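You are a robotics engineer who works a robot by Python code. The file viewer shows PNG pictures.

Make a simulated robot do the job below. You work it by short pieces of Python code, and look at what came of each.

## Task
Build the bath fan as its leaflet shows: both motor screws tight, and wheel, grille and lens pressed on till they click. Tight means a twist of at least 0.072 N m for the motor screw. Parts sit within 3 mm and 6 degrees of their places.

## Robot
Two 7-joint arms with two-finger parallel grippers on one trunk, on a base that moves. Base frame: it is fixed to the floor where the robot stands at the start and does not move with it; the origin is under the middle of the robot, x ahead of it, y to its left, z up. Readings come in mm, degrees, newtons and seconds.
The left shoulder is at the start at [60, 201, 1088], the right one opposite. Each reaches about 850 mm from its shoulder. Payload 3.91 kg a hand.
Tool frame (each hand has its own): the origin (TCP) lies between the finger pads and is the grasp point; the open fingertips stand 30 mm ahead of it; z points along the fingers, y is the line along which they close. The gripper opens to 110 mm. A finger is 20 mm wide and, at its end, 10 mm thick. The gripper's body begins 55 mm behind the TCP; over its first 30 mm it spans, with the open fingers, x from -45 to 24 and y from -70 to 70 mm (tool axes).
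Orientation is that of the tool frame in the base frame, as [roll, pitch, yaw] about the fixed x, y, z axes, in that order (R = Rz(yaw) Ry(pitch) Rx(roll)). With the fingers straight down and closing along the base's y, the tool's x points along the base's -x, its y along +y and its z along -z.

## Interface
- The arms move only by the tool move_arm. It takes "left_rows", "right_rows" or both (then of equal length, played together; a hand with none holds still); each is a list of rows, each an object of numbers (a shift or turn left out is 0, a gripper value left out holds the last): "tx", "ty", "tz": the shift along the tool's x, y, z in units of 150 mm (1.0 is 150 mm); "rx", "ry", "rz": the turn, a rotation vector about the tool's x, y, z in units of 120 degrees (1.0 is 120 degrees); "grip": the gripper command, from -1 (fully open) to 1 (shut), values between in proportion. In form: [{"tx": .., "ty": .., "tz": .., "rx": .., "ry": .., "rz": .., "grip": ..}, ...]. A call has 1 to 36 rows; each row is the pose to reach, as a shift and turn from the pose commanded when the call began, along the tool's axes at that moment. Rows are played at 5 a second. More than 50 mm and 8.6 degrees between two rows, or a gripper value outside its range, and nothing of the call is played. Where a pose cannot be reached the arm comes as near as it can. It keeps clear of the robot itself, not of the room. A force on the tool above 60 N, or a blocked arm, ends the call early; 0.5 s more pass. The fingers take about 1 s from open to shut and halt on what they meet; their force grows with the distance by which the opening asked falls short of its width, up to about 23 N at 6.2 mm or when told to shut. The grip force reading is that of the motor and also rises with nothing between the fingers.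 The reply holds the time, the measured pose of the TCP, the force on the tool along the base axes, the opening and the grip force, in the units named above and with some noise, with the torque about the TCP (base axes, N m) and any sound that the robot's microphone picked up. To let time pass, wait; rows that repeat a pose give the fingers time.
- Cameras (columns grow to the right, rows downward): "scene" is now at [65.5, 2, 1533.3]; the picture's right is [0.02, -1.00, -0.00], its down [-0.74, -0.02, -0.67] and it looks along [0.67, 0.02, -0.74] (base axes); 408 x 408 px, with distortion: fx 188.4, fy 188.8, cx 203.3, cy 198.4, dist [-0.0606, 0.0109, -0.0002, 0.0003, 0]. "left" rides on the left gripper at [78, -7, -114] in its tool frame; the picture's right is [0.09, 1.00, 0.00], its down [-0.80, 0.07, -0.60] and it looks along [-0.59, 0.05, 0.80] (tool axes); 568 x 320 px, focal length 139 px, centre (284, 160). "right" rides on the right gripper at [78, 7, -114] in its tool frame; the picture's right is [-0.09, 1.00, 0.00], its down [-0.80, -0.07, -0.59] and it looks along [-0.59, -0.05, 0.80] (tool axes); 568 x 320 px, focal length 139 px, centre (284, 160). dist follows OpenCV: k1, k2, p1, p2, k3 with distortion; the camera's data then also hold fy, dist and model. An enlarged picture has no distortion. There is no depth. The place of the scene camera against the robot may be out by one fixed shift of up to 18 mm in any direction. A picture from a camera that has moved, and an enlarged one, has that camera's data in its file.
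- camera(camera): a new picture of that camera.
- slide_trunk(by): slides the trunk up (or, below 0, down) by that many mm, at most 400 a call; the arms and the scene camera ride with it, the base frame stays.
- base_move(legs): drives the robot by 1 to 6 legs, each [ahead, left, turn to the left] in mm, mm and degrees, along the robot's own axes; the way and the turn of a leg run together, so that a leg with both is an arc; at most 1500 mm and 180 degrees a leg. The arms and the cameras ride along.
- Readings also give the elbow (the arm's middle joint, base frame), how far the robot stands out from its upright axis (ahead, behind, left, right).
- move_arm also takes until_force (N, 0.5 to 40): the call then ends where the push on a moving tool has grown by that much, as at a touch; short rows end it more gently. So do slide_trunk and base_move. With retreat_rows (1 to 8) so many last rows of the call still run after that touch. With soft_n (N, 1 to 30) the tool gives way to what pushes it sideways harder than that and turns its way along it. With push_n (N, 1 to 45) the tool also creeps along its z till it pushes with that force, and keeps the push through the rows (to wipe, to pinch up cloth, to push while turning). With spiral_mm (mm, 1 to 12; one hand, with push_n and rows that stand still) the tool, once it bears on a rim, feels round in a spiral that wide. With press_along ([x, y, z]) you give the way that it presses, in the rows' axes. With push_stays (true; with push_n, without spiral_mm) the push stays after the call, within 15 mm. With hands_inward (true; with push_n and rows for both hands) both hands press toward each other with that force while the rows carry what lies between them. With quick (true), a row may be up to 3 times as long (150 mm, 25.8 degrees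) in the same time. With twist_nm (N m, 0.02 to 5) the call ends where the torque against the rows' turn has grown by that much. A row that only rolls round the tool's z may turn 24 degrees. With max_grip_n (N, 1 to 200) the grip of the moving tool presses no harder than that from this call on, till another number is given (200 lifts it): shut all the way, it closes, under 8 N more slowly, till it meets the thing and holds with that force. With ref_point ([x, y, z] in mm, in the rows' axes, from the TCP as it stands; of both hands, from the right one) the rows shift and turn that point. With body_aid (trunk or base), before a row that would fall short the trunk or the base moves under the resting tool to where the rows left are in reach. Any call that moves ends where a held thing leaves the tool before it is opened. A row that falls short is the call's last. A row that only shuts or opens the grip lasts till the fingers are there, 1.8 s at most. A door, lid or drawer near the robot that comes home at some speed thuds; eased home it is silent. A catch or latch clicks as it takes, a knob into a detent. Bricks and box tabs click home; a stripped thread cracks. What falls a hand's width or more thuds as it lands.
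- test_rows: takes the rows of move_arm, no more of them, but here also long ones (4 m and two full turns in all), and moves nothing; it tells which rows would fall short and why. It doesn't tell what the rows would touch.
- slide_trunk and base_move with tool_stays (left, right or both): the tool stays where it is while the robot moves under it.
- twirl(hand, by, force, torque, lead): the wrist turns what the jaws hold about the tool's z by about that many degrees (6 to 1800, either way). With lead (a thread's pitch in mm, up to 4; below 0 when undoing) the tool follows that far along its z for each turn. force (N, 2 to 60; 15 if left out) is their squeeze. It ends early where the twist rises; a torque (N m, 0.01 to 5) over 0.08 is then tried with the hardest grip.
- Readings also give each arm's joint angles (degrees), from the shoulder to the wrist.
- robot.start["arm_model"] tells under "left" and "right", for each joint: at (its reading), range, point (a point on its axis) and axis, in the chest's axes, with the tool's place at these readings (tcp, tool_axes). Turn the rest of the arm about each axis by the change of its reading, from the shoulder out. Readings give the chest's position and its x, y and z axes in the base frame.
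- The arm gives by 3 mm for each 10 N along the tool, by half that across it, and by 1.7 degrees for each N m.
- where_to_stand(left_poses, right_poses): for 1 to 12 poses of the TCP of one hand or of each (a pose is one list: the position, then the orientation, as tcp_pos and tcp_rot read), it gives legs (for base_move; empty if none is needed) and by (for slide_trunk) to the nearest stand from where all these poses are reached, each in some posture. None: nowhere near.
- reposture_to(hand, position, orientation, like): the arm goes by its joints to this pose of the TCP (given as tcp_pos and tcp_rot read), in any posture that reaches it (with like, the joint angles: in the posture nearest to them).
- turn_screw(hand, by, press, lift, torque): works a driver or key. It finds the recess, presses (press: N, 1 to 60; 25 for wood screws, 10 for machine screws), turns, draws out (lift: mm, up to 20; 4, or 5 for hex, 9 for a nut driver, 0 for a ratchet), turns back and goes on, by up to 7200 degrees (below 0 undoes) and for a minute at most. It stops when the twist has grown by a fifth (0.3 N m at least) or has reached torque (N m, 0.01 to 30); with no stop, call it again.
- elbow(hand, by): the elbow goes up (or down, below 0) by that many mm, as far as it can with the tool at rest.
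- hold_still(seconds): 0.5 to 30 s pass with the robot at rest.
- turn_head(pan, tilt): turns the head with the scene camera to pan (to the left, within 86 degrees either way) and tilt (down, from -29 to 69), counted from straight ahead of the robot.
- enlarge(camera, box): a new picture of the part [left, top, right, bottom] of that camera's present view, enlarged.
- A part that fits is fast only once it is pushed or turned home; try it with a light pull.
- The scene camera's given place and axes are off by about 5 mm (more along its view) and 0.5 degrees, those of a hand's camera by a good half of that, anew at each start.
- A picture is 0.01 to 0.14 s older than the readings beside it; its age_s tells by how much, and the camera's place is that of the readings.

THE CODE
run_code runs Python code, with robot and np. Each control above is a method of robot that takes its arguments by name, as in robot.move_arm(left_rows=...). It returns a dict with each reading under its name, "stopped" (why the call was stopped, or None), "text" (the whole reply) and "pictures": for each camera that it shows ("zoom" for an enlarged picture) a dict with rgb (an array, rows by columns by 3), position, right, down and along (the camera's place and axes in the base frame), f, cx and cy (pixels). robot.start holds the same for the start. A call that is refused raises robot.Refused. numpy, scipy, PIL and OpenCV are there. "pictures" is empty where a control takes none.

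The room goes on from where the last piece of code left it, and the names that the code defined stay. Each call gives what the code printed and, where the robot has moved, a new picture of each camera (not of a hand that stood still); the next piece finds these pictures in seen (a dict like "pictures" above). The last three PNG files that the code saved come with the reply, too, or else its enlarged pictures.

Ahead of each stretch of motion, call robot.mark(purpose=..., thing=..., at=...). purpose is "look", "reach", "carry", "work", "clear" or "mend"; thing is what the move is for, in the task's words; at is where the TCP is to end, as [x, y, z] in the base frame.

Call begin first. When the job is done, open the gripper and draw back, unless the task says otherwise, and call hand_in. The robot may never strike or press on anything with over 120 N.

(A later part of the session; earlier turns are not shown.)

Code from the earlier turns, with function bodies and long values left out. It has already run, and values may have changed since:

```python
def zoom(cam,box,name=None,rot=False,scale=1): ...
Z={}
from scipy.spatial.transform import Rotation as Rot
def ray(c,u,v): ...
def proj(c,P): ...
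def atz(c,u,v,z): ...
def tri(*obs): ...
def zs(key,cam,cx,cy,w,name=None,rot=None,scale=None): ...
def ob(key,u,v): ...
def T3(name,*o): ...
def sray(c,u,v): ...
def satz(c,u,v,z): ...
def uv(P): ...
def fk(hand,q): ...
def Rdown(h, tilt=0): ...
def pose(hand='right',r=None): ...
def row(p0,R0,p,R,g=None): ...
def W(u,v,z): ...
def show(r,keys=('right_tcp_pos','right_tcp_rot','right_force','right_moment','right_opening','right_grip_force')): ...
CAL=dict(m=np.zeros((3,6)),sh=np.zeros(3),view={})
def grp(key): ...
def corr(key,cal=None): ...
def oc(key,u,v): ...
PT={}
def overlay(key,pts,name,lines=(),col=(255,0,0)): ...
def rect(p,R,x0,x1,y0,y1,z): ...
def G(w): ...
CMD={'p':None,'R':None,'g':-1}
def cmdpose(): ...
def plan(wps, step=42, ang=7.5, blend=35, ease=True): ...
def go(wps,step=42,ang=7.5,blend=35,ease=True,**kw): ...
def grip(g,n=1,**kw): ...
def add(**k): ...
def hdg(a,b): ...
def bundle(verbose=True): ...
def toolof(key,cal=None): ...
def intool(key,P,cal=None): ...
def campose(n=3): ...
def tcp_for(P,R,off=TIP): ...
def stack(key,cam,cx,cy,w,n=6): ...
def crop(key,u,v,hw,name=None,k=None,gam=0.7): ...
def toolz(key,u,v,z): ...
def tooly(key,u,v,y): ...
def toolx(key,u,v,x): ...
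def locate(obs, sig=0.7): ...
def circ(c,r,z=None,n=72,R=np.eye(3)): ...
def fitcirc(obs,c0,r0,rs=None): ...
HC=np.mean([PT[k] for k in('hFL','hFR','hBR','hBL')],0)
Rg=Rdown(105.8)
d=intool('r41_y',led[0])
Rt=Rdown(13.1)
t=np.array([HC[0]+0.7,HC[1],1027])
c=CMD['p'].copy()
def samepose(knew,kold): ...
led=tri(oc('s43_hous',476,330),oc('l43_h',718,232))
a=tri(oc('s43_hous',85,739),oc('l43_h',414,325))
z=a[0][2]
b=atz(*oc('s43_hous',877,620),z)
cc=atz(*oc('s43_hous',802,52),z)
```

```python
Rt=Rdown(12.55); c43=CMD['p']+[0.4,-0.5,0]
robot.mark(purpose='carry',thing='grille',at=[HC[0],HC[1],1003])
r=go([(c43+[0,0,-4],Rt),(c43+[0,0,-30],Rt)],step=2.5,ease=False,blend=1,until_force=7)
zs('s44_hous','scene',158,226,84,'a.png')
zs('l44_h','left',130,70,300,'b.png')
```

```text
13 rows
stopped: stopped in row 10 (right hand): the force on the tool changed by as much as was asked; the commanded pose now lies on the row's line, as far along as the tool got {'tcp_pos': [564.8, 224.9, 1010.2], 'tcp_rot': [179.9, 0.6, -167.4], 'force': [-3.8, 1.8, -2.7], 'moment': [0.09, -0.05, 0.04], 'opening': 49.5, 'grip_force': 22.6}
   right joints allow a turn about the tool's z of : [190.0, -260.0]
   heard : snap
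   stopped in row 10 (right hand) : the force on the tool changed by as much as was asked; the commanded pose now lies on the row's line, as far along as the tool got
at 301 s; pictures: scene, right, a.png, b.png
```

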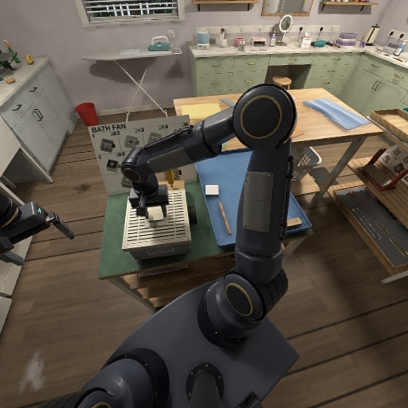

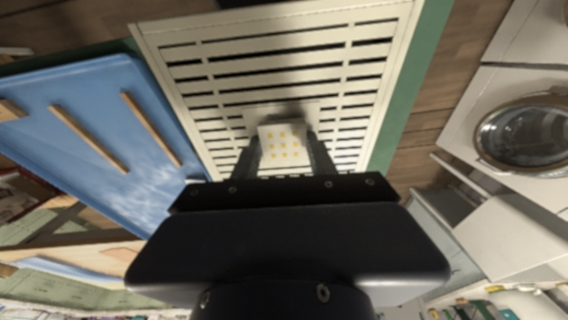

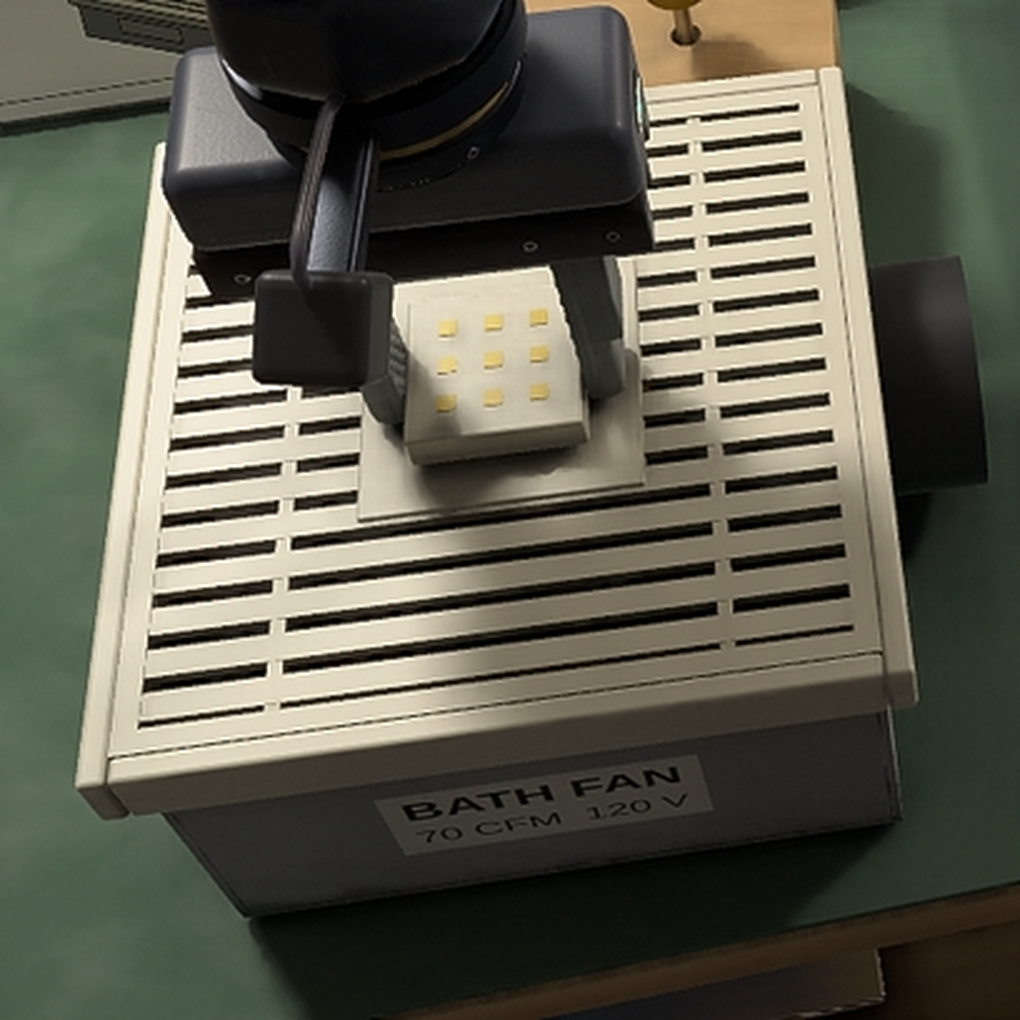

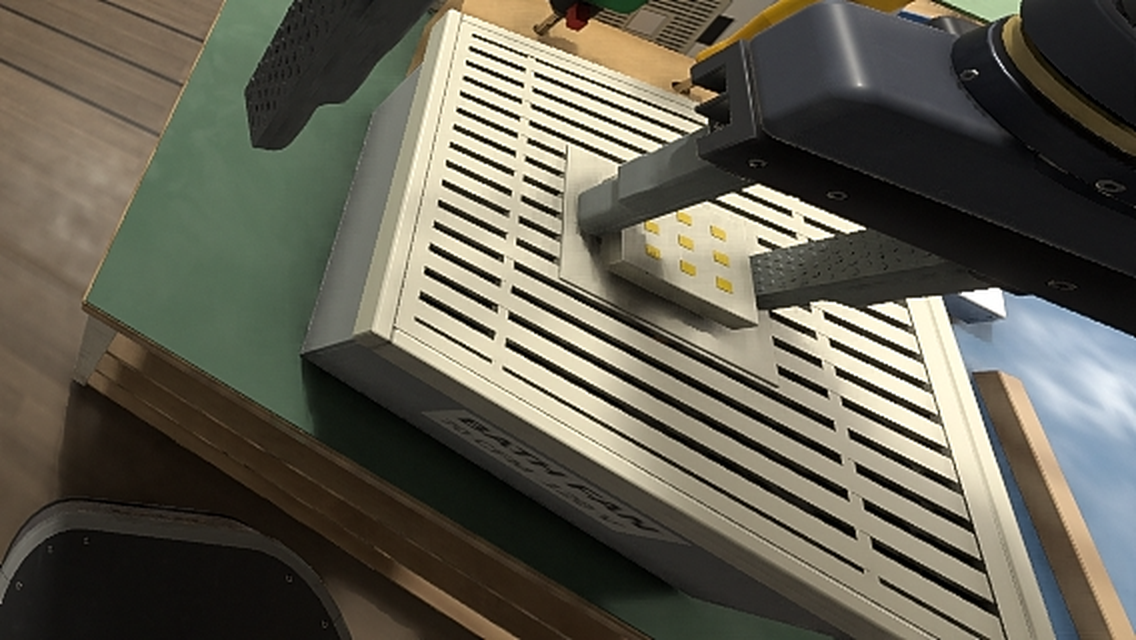

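```python
robot.mark(purpose='work',thing='grille',at=[564.8,224.9,1010])
r=robot.move_arm(right_rows=[dict(tz=d/150,tx=0.5/150) for d in (2.5,5,6.5)]); show(r)
r=robot.move_arm(right_rows=[dict(tz=-d/150) for d in (4,7,8.6)]); show(r)
zs('s45_hous','scene',158,226,84,'a.png')
zs('l45_h','left',130,70,300,'b.png')
zs('s45_lens','scene',211,190,34,'c.png')
```

```text
stopped: None {'tcp_pos': [564.8, 224.9, 1010.2], 'tcp_rot': [179.9, 0.5, -167.4], 'force': [-3.2, 1.8, 12.0], 'moment': [-0.05, -0.19, -0.03], 'opening': 49.5, 'grip_force': 22.4}
   right joints allow a turn about the tool's z of : [190.0, -260.0]
stopped: None {'tcp_pos': [565.7, 222.4, 1013.9], 'tcp_rot': [179.7, 0.1, -167.3], 'force': [-0.5, 2.3, -3.1], 'moment': [0.03, 0.12, 0.25], 'opening': 49.5, 'grip_force': 22.9}
   right joints allow a turn about the tool's z of : [190.0, -260.0]
   heard : pop
at 303 s; pictures: scene, right, a.png, b.png, c.png
```

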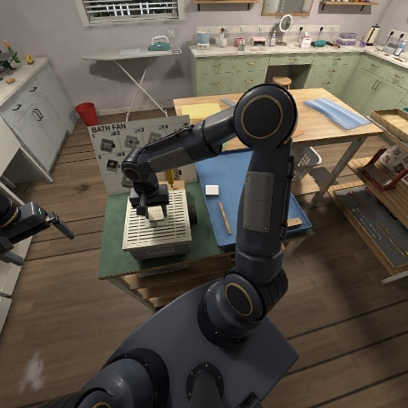

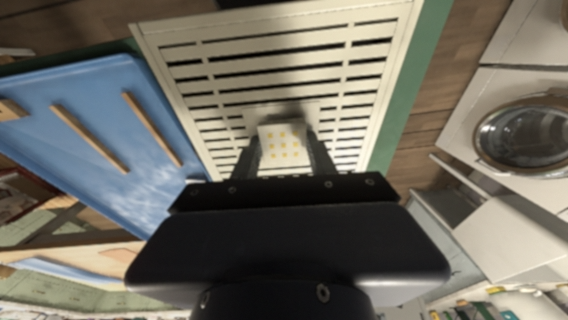

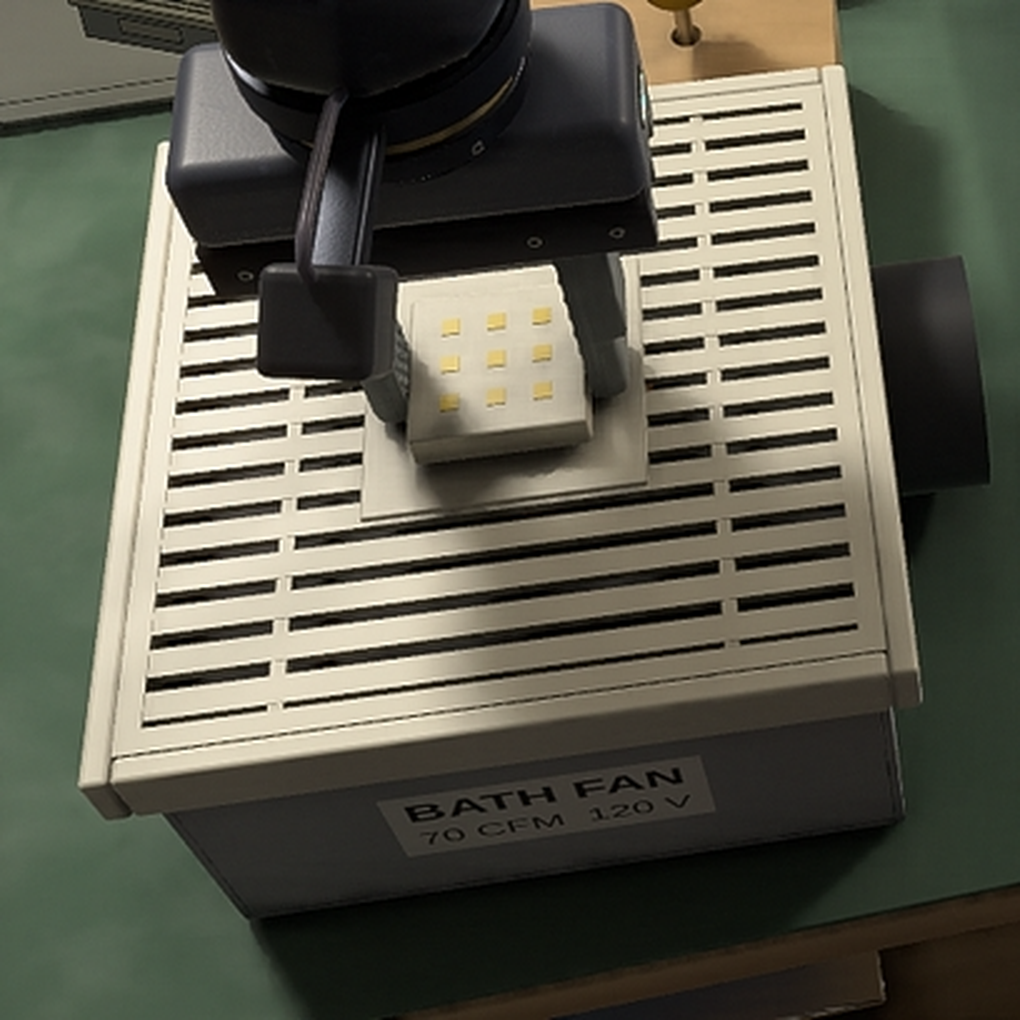

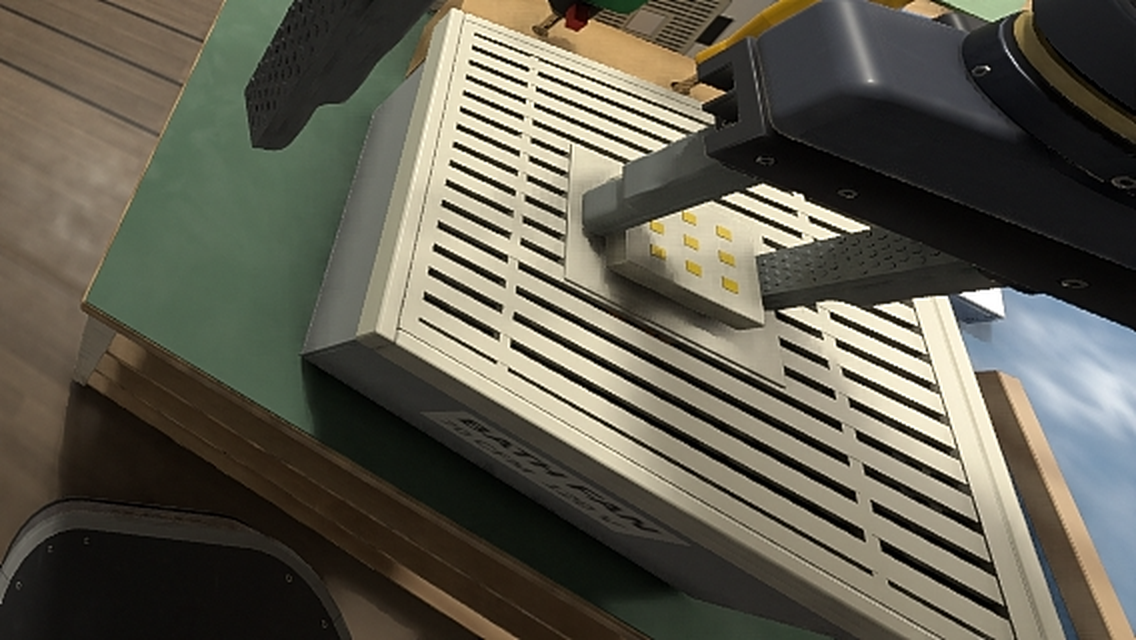

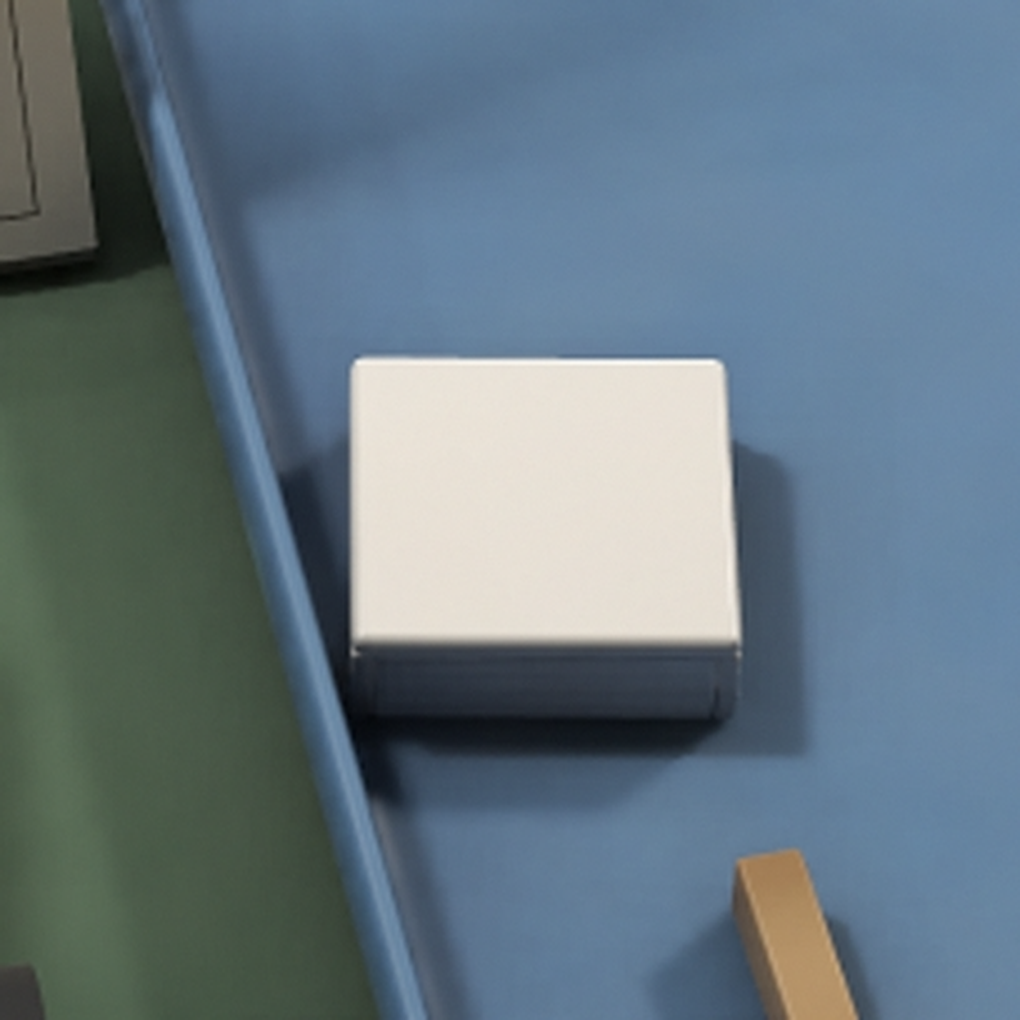

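```python
robot.mark(purpose='mend',thing='grille',at=[565,224,1028])
r=robot.move_arm(right_rows=[dict(tz=-d/150,ty=y/150) for d,y in ((3,.4),(8,.7),(12.5,.7),(15,.7))]); show(r)
zs('s46_hous','scene',158,226,84,'a.png')
zs('l46_h','left',130,70,300,'b.png')
```

```text
stopped: None {'tcp_pos': [566.4, 223.9, 1027.2], 'tcp_rot': [179.8, 0.0, -167.4], 'force': [-0.2, 1.7, -1.8], 'moment': [0.0, -0.01, -0.01], 'opening': 49.5, 'grip_force': 22.3}
   right joints allow a turn about the tool's z of : [190.0, -260.0]
at 304 s; pictures: scene, right, a.png, b.png
```

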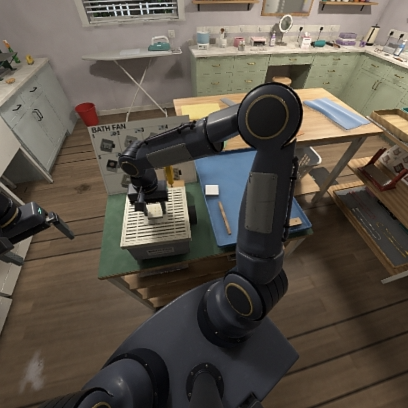

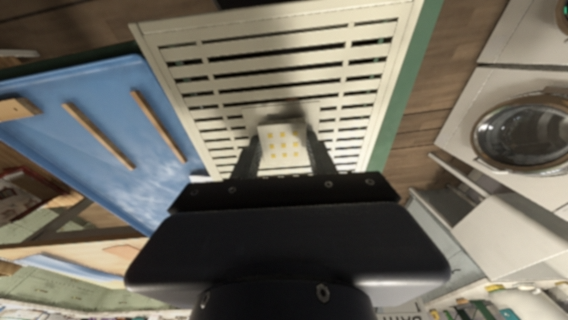

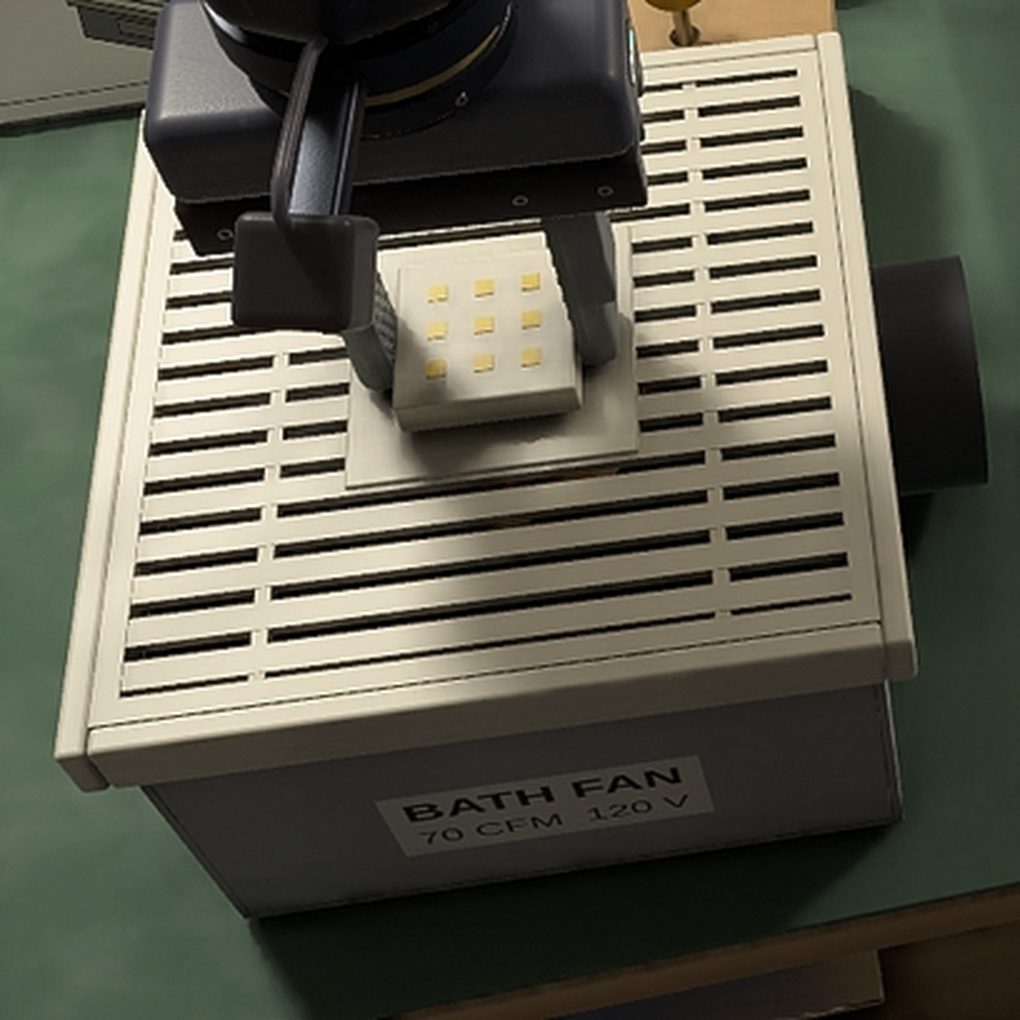

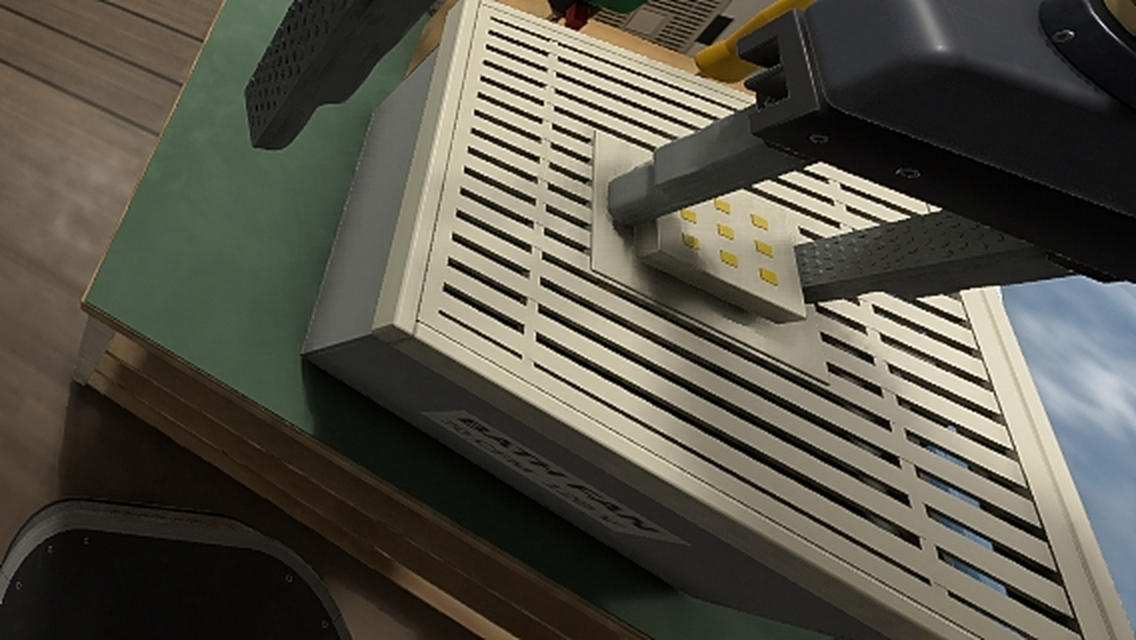

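```python
locate([('bFL','s44_hous',248,917),('bFR','s44_hous',904,818),('yh2','s44_hous',685,35)]); samepose('l44_h','l39_h')
locate([('bFL','s46_hous',247,918),('bFR','s46_hous',904,819),('yh2','s46_hous',684,36)]); samepose('l46_h','l39_h')
l44=tri(oc('s44_hous',493,359),oc('l44_h',686,242)); l46=tri(oc('s46_hous',484,324),oc('l46_h',725,232)); print(l44,l46,HC)
for k,a,b,c_ in [('44',((108,758),(394,329)),(882,654),(817,84)),('46',((90,728),(417,321)),(879,621),(815,48))]:
    A=tri(oc('s%s_hous'%k,*a[0]),oc('l%s_h'%k,*a[1])); z=A[0][2]; B_=atz(*oc('s%s_hous'%k,*b),z); C_=atz(*oc('s%s_hous'%k,*c_),z); print(A,hdg(B_,A[0]),hdg(B_,C_),(A[0]+C_)/2)
```

```text
locate s44 [-1.21  0.05  0.41 -0.03 -0.07  0.03] [ 0.39  0.44 -0.61  0.01  0.2  -0.47]
locate s46 [-1.36  0.18  0.32 -0.03 -0.09  0.02] [ 0.49  0.54 -0.79  0.01  0.26 -0.56]
(array([565.3, 224.8, 991.8]), [0.2, 0.2]) (array([ 566.2,  223.9, 1008.3]), [0.1, 0.1]) [565.14234849 224.8953562  963.63313728]
(array([443. , 300.3, 978.8]), [0.6, 0.6]) 102.81666191596852 12.947177730428075 [564.64589712 224.77071829 978.8       ]
(array([444.7, 299.7, 994.9]), [0.4, 0.4]) 102.88036576474538 12.80110584638159 [566.29975647 224.05137339 994.9       ]
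at 304 s; pictures: none, as the robot has not moved
```

```python
p,R=pose(); CMD['p'],CMD['R']=p,R
Rt=Rdown(12.75); c46=p+[-1.0,0.7,0]
robot.mark(purpose='work',thing='grille',at=[565,224.8,1010])
r=go([(c46+[0,0,-4],Rt),(c46+[0,0,-24],Rt)],step=2.5,ease=False,blend=1,until_force=22)
zs('s47_hous','scene',158,226,84,'a.png')
zs('l47_h','left',130,70,300)
```

```text
10 rows
stopped: None {'tcp_pos': [565.9, 223.7, 1009.0], 'tcp_rot': [179.9, 0.3, -167.4], 'force': [3.4, -0.7, 14.3], 'moment': [0.15, 0.11, 0.09], 'opening': 49.5, 'grip_force': 22.4}
   right joints allow a turn about the tool's z of : [190.0, -270.0]
   heard : snap
  err [ 0.5 -0.9  5.8]
at 306 s; pictures: scene, right, a.png
```

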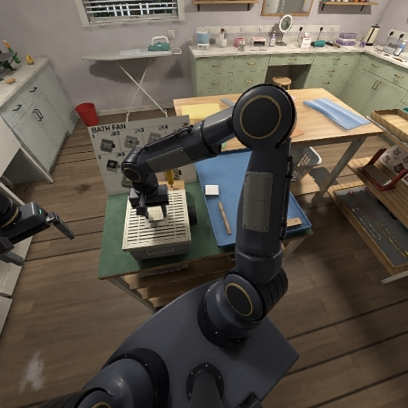

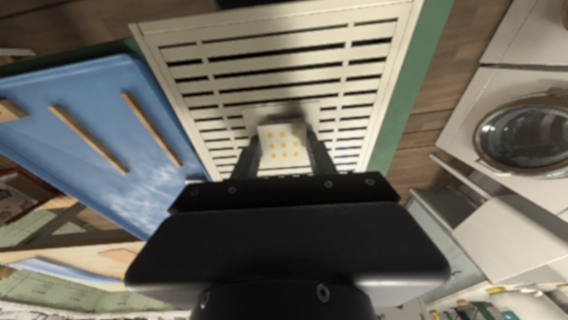

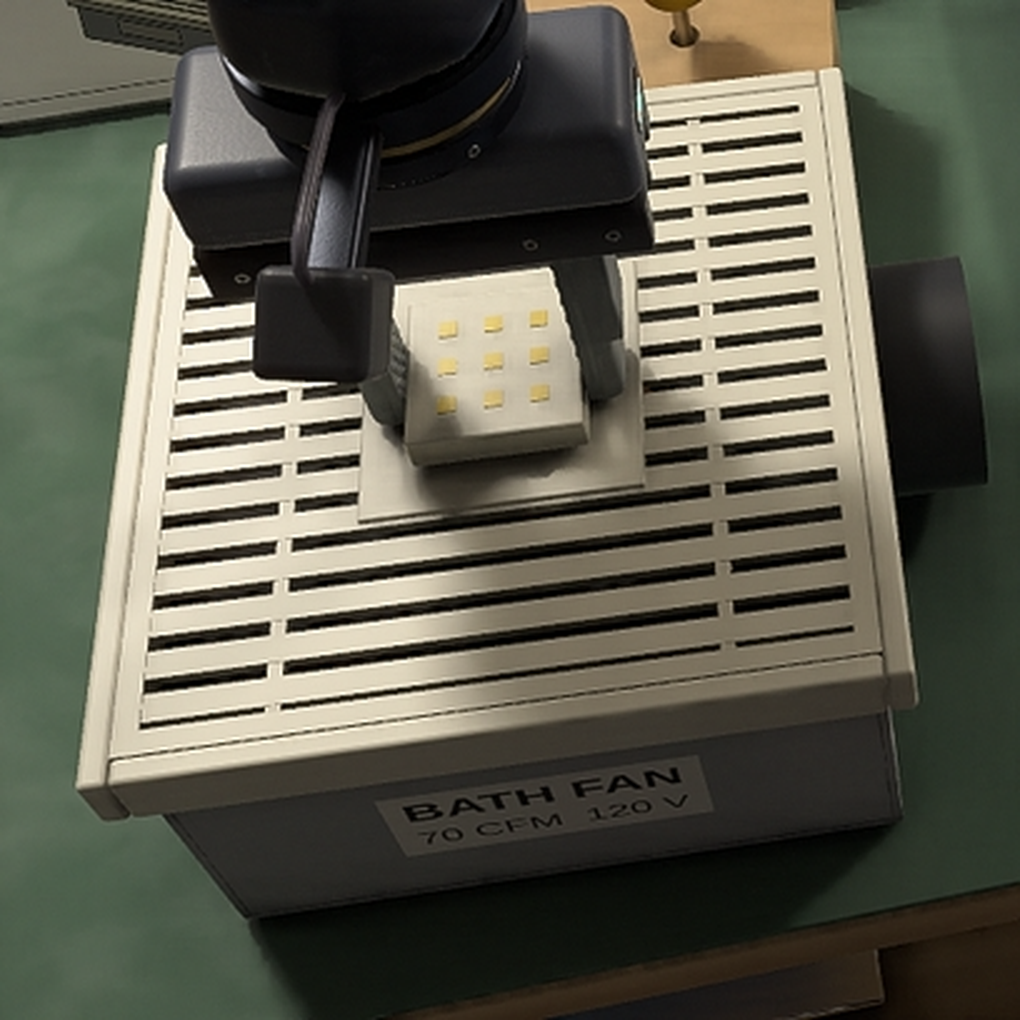

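```python
robot.mark(purpose='work',thing='grille',at=[565,224.8,1010])
r=robot.move_arm(right_rows=[dict(tz=-d/150,tx=-0.3/150) for d in (3,5,6.3)]); show(r)
for i in range(2):
    net=-(r['right_force'][2]+2.5)
    if net>2.8 or 'heard' in r: break
    r=robot.move_arm(right_rows=[dict(tz=-min(1.0,(3.8-net)*.3)/150)]); show(r)
```

```text
stopped: None {'tcp_pos': [566.0, 223.8, 1009.0], 'tcp_rot': [179.9, 0.3, -167.4], 'force': [-0.1, -0.6, -4.7], 'moment': [0.07, -0.26, -0.06], 'opening': 49.5, 'grip_force': 23.1}
   right joints allow a turn about the tool's z of : [190.0, -260.0]
stopped: None {'tcp_pos': [566.0, 223.8, 1009.0], 'tcp_rot': [179.9, 0.3, -167.4], 'force': [-0.3, -1.1, -3.5], 'moment': [-0.3, -0.29, -0.04], 'opening': 49.5, 'grip_force': 23.0}
   right joints allow a turn about the tool's z of : [190.0, -270.0]
stopped: None {'tcp_pos': [566.0, 223.8, 1009.0], 'tcp_rot': [179.9, 0.2, -167.4], 'force': [0.0, -1.7, -5.9], 'moment': [0.13, -0.27, 0.02], 'opening': 49.5, 'grip_force': 23.2}
   right joints allow a turn about the tool's z of : [190.0, -270.0]
at 308 s; pictures: scene
```

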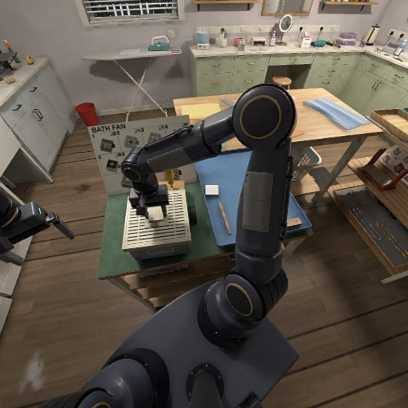

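```python
LC=np.mean([PT[k] for k in('lensBL','lensBR','lensFL','lensFR')],0); lh=(hdg(PT['lensFR']+PT['lensBR'],PT['lensFL']+PT['lensBL'])+90+hdg(PT['lensFR']+PT['lensFL'],PT['lensBR']+PT['lensBL']))/2; print(LC,lh)
zs('s48_lens','scene',211,190,34)
print(proj(corr('s48_lens'),LC)*2.5)
robot.mark(purpose='clear',thing='grille',at=[565,224,1050])
r=grip(G(74))
assert 'heard' not in r
p,R=pose(); CMD['p']=(p+campose(1)[0])/2; CMD['R']=Rt
Rl=Rdown(lh); t=np.array([LC[0],LC[1],930])
robot.mark(purpose='reach',thing='lens',at=[LC[0],LC[1],898])
r=go([([566,223,1052],Rt),(W(620,-60,1055),Rdown(50)),(W(745,-140,1010),Rdown(88)),(t+[0,0,35],Rl),(t,Rl)],blend=30)
zs('r48_z','right',284,120,200,'a.png')
zs('s48_hous','scene',158,226,84,'b.png')
zs('l48_h','left',130,70,300,'c.png')
```

```text
[786.1850219   38.02279359 879.74831392] 93.86632326357612
[538.41052646 498.26852696]
stopped: None {'tcp_pos': [564.9, 225.6, 1011.1], 'tcp_rot': [-179.9, 0.0, -167.2], 'force': [0.4, 0.2, 0.7], 'moment': [0.0, 0.01, 0.03], 'opening': 73.9, 'grip_force': 0.2}
   left_mean force : [0.16, 0.29, 0.06]
   right_mean force : [-0.16, -1.2, -1.79]
   right joints allow a turn about the tool's z of : [190.0, -270.0]
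16 rows
stopped: None {'tcp_pos': [786.4, 38.2, 933.2], 'tcp_rot': [-180.0, 0.0, -86.0], 'force': [-1.0, 0.0, 0.1], 'moment': [-0.01, -0.04, 0.02], 'opening': 73.9, 'grip_force': 0.2}
   right joints allow a turn about the tool's z of : [290.0, -130.0]
  err [0.2 0.2 3.2]
at 313 s; pictures: scene, right, a.png, b.png, c.png
```

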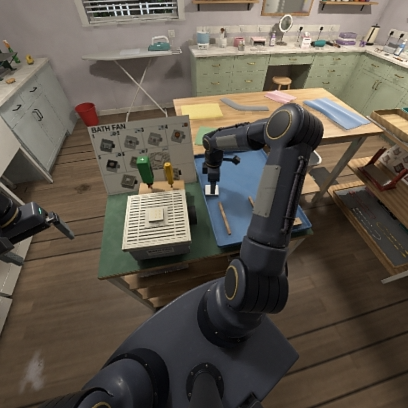

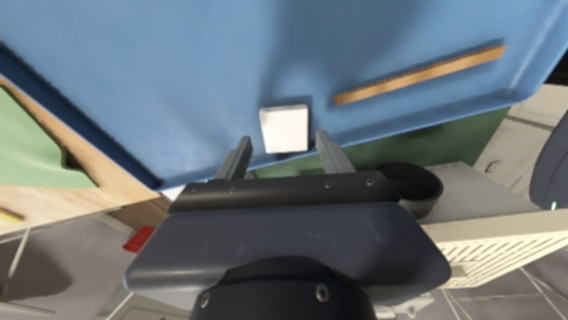

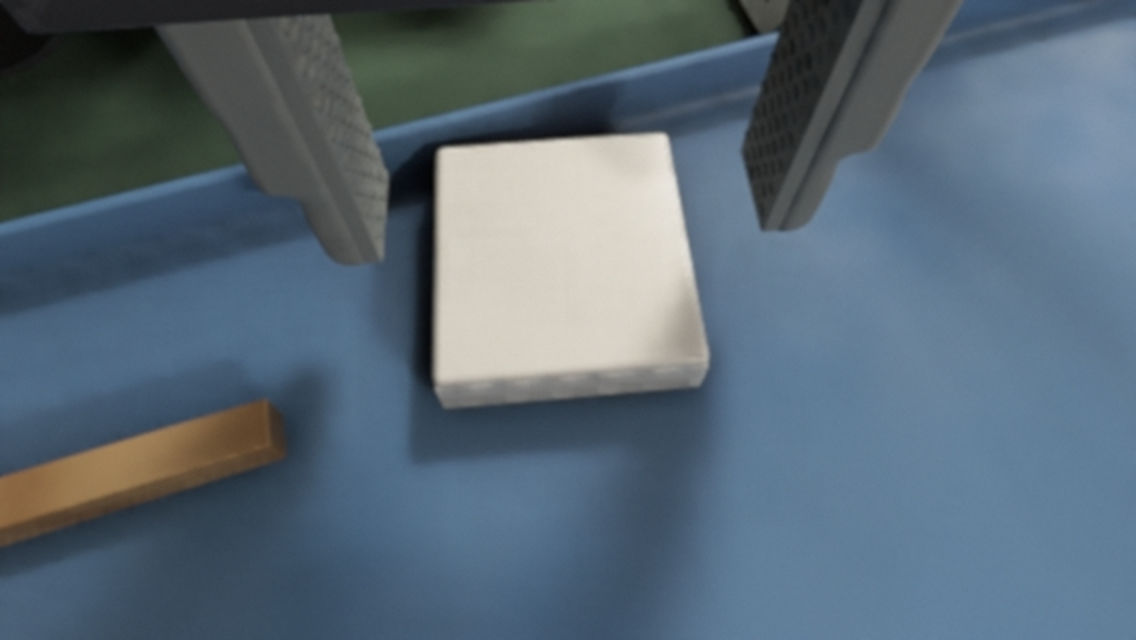

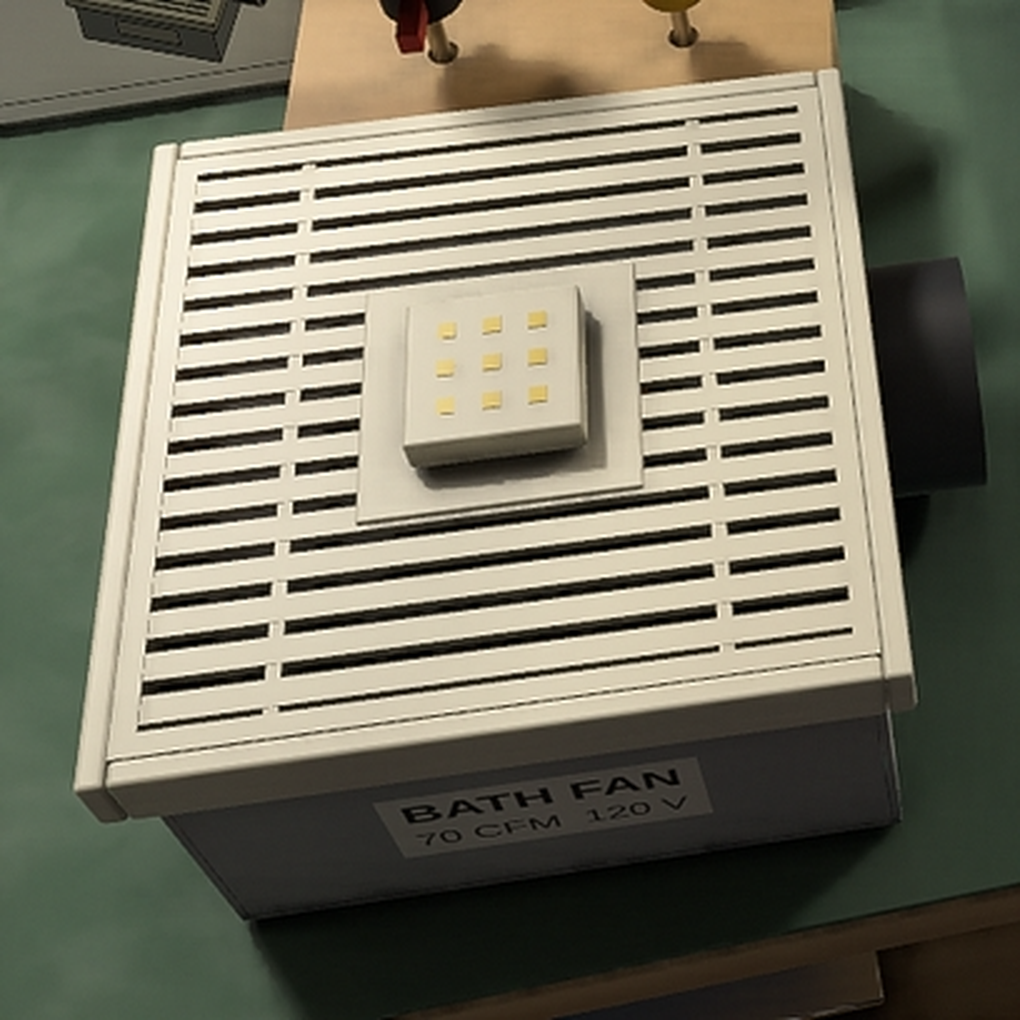

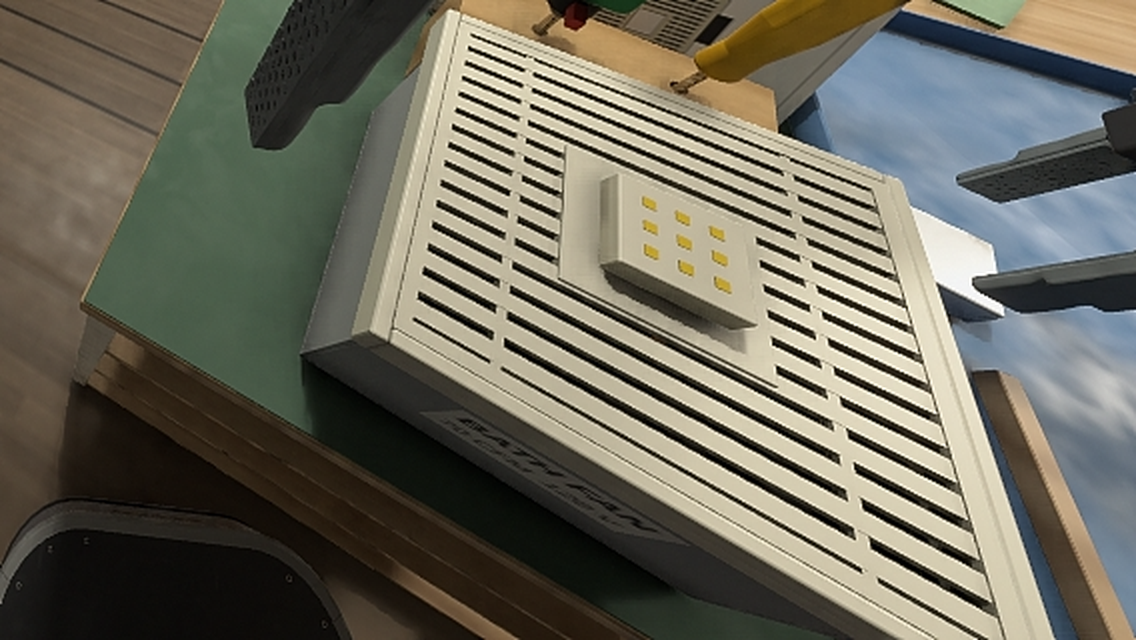

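```python
locate([('bFL','s48_hous',246,920),('bFR','s48_hous',902,821),('yh2','s48_hous',682,37)]); samepose('l48_h','l39_h')
for n,a,b in [('gFL',(356,522),(559,278)),('gFR',(642,485),(776,384)),('gBL',(367,294),(566,145)),('gLED',(491,362),(684,241))]:
    PT[n],e=tri(oc('s48_hous',*a),oc('l48_h',*b)); print(n,PT[n],e)
PT['gBR']=atz(*oc('s48_hous',633,262),PT['gFL'][2])
p,R=locate([('lensFL','r48_z',436,147),('lensBL','r48_z',668,131),('lensBR','r48_z',710,359),('lensFR','r48_z',433,381)]); d=intool('r48_z',LC); print(p,d)
assert np.abs(d[:2]).max()<4
CMD['p']=CMD['p']+[0,0,2.5]
c=CMD['p']+Rl@np.array([d[0]*.7,d[1]*.7,d[2]-18])
robot.mark(purpose='reach',thing='lens',at=list(c))
r=go([(c+[0,0,16],Rl),(c,Rl)],step=11,blend=6)
assert not r['stopped'] and abs(r['right_force'][2])<2
r=grip(1)
assert 53<r['right_opening']<60
Rn=Rdown(102.9); t=np.array([565.3,225.2,1034])
robot.mark(purpose='carry',thing='lens',at=[565.2,224.9,1016])
r=go([(c+[0,0,50],Rl),(W(690,-135,1055),Rdown(98)),(W(610,30,1068),Rn),(t+[0,0,28],Rn),(t,Rn)],step=36,blend=30)
zs('r49_z','right',284,120,200,'a.png')
zs('s49_z','scene',156,215,40,'b.png')
zs('l49_z','left',100,88,110,'c.png')
```

```text
locate s48 [-1.13  0.03  0.69 -0.03 -0.07 -0.  ] [ 0.32  0.54 -0.66 -0.12  0.32 -0.46]
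gFL [518.3 254.6 977.7] [0.3, 0.3]
gFR [536.5 177.2 977.8] [0.3, 0.3]
gBL [595.9 272.5 976.8] [0.3, 0.3]
gLED [566.1 224.9 990.7] [0.3, 0.3]
locate r48 [-0.07 -0.93 -2.01  0.01  0.01  0.07] [-0.58  0.55  0.98  0.21  0.09 -0.23 -0.46 -0.57]
[788.01552114  37.06701445 930.25998658] [-1.04115837  1.94169959 50.50785342]
5 rows
stopped: None {'tcp_pos': [785.0, 38.7, 900.1], 'tcp_rot': [-180.0, 0.0, -86.0], 'force': [-0.6, -0.1, -0.2], 'moment': [-0.01, -0.02, 0.0], 'opening': 73.9, 'grip_force': 0.1}
   right joints allow a turn about the tool's z of : [290.0, -130.0]
  err [0.2 0.  0.1]
stopped: None {'tcp_pos': [785.0, 39.0, 900.0], 'tcp_rot': [179.7, 0.0, -86.1], 'force': [0.2, 0.2, -0.2], 'moment': [0.0, 0.0, 0.04], 'opening': 57.4, 'grip_force': 22.7}
   left_mean force : [0.13, -0.03, -0.1]
   right_mean force : [-0.29, 0.13, 0.0]
   right joints allow a turn about the tool's z of : [290.0, -130.0]
15 rows
stopped: None {'tcp_pos': [567.1, 224.5, 1031.3], 'tcp_rot': [-179.9, 0.0, -77.0], 'force': [0.4, 0.8, 0.1], 'moment': [0.0, -0.01, 0.04], 'opening': 57.4, 'grip_force': 22.5}
   right joints allow a turn about the tool's z of : [280.0, -170.0]
  err [ 1.8 -0.7 -2.7]
at 320 s; pictures: scene, right, a.png, b.png, c.png
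```

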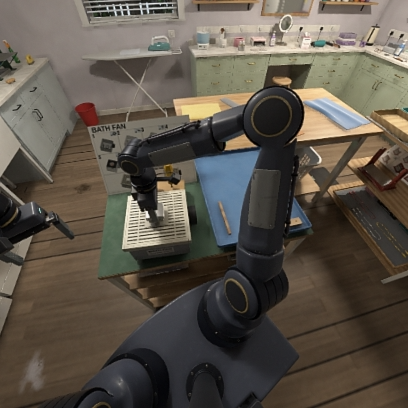

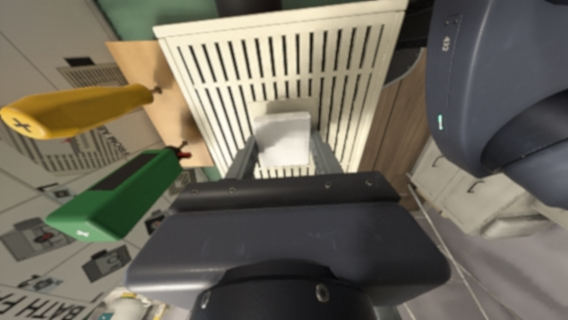

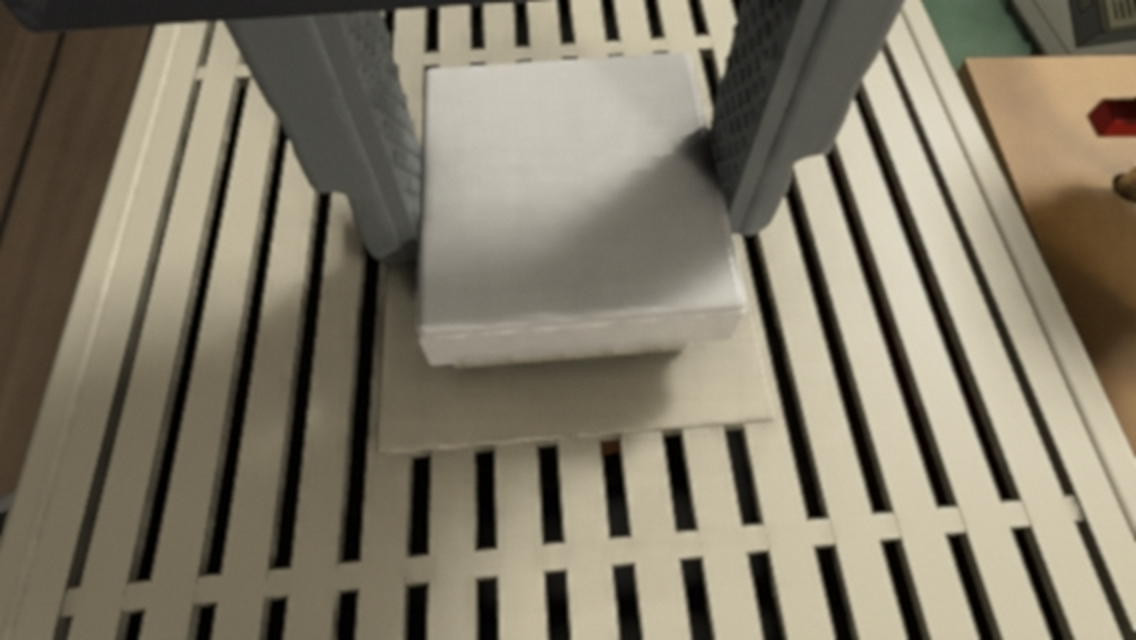

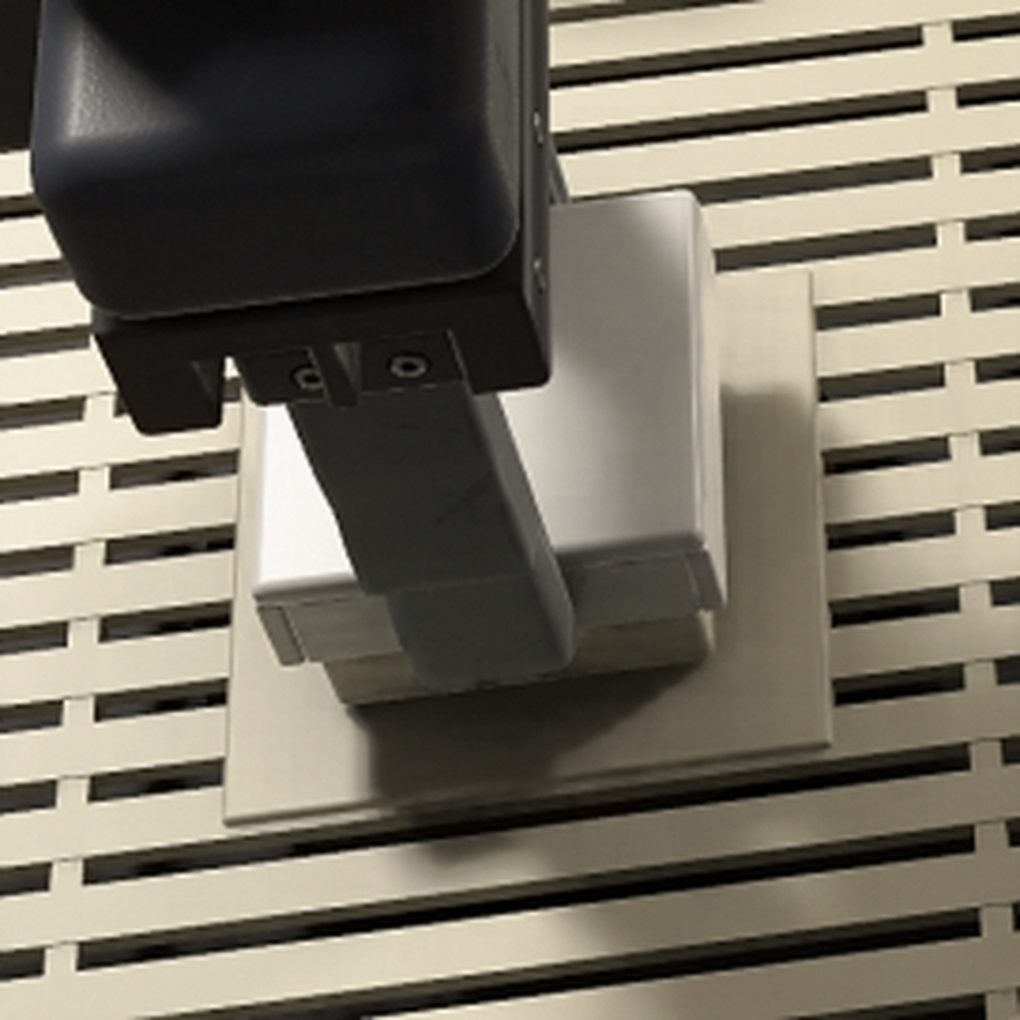

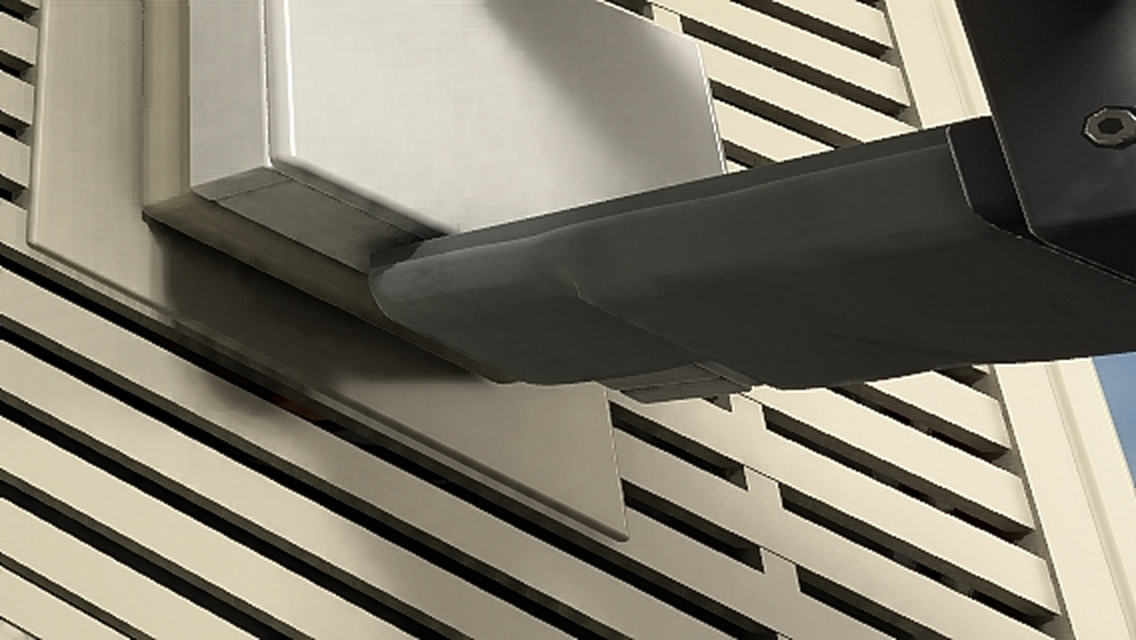

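```python
locate([('gFL','s49_z',224,823),('gFR','s49_z',831,744),('gBR','s49_z',812,270)])
locate([('gFL','l49_z',29,243),('gFR','l49_z',628,537)])
p,R=locate([('gFR','r49_z',379,452),('gBR','r49_z',774,418)]); print(p)
FL=tri(oc('s49_z',254,590),oc('l49_z',283,157),oc('r49_z',425,68)); FR=tri(oc('s49_z',704,535),oc('r49_z',419,329)); BR=tri(oc('s49_z',695,188),oc('r49_z',746,304),oc('l49_z',700,42)); bFL=tri(oc('s49_z',280,666),oc('l49_z',190,191))
print(FL,FR,BR,bFL); cc=(FL[0]+BR[0])/2; gc=(PT['gFL']+PT['gFR']+PT['gBL']+PT['gBR'])/4
print(cc,gc,PT['gLED'],gc-cc,hdg(FR[0],FL[0]),hdg(FR[0],BR[0]),hdg(PT['gFR'],PT['gFL']))
```

```text
locate s49 [ 0.61  0.39 -0.37 -0.01 -0.01  0.06] [ 0.14  0.14 -0.08 -0.35 -0.09  0.19]
locate l49 [ 0.22 -0.65 -1.51  0.06  0.05  0.  ] [-0.18 -0.06  0.13  0.02]
locate r49 [-0.4  -0.73 -0.7  -0.02  0.02 -0.03] [-0.03  0.12  0.05 -0.16]
[ 567.30975152  224.75318865 1030.16611667]
(array([ 533.4,  246.6, 1011.6]), [0.4, 0.4, 0.4]) (array([ 546.2,  190.7, 1012. ]), [0.3, 0.3]) (array([ 601.4,  203.5, 1011.7]), [0.4, 0.2, 0.3]) (array([532.4, 246.7, 994.9]), [0.2, 0.2])
[ 567.4   225.05 1011.65] [565.98508745 224.72402231 977.5       ] [566.1 224.9 990.7] [ -1.41491255  -0.32597769 -34.15      ] 102.89726423448927 13.05524722379663 103.23226760651421
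at 320 s; pictures: none, as the robot has not moved
```

```python
Rn=Rdown(103.05); c49=CMD['p']+[-1.1,-0.2,0]
robot.mark(purpose='carry',thing='lens',at=[566,224.5,1013.5])
r=go([(c49+[0,0,-2],Rn),(c49+[0,0,-23],Rn)],step=2,ease=False,blend=1,until_force=7)
zs('r50_z','right',284,120,200,'a.png')
zs('s50_z','scene',156,215,40,'b.png')
zs('l50_z','left',100,88,110,'c.png')
```

```text
12 rows
stopped: stopped in row 12 (right hand): the force on the tool changed by as much as was asked; the commanded pose now lies on the row's line, as far along as the tool got {'tcp_pos': [566.2, 224.6, 1015.7], 'tcp_rot': [180.0, 0.0, -76.9], 'force': [1.1, 1.3, -0.6], 'moment': [0.03, 0.09, 0.02], 'opening': 57.4, 'grip_force': 23.8}
   right joints allow a turn about the tool's z of : [280.0, -170.0]
   heard : snap
   stopped in row 12 (right hand) : the force on the tool changed by as much as was asked; the commanded pose now lies on the row's line, as far along as the tool got
at 323 s; pictures: scene, right, a.png, b.png, c.png
```

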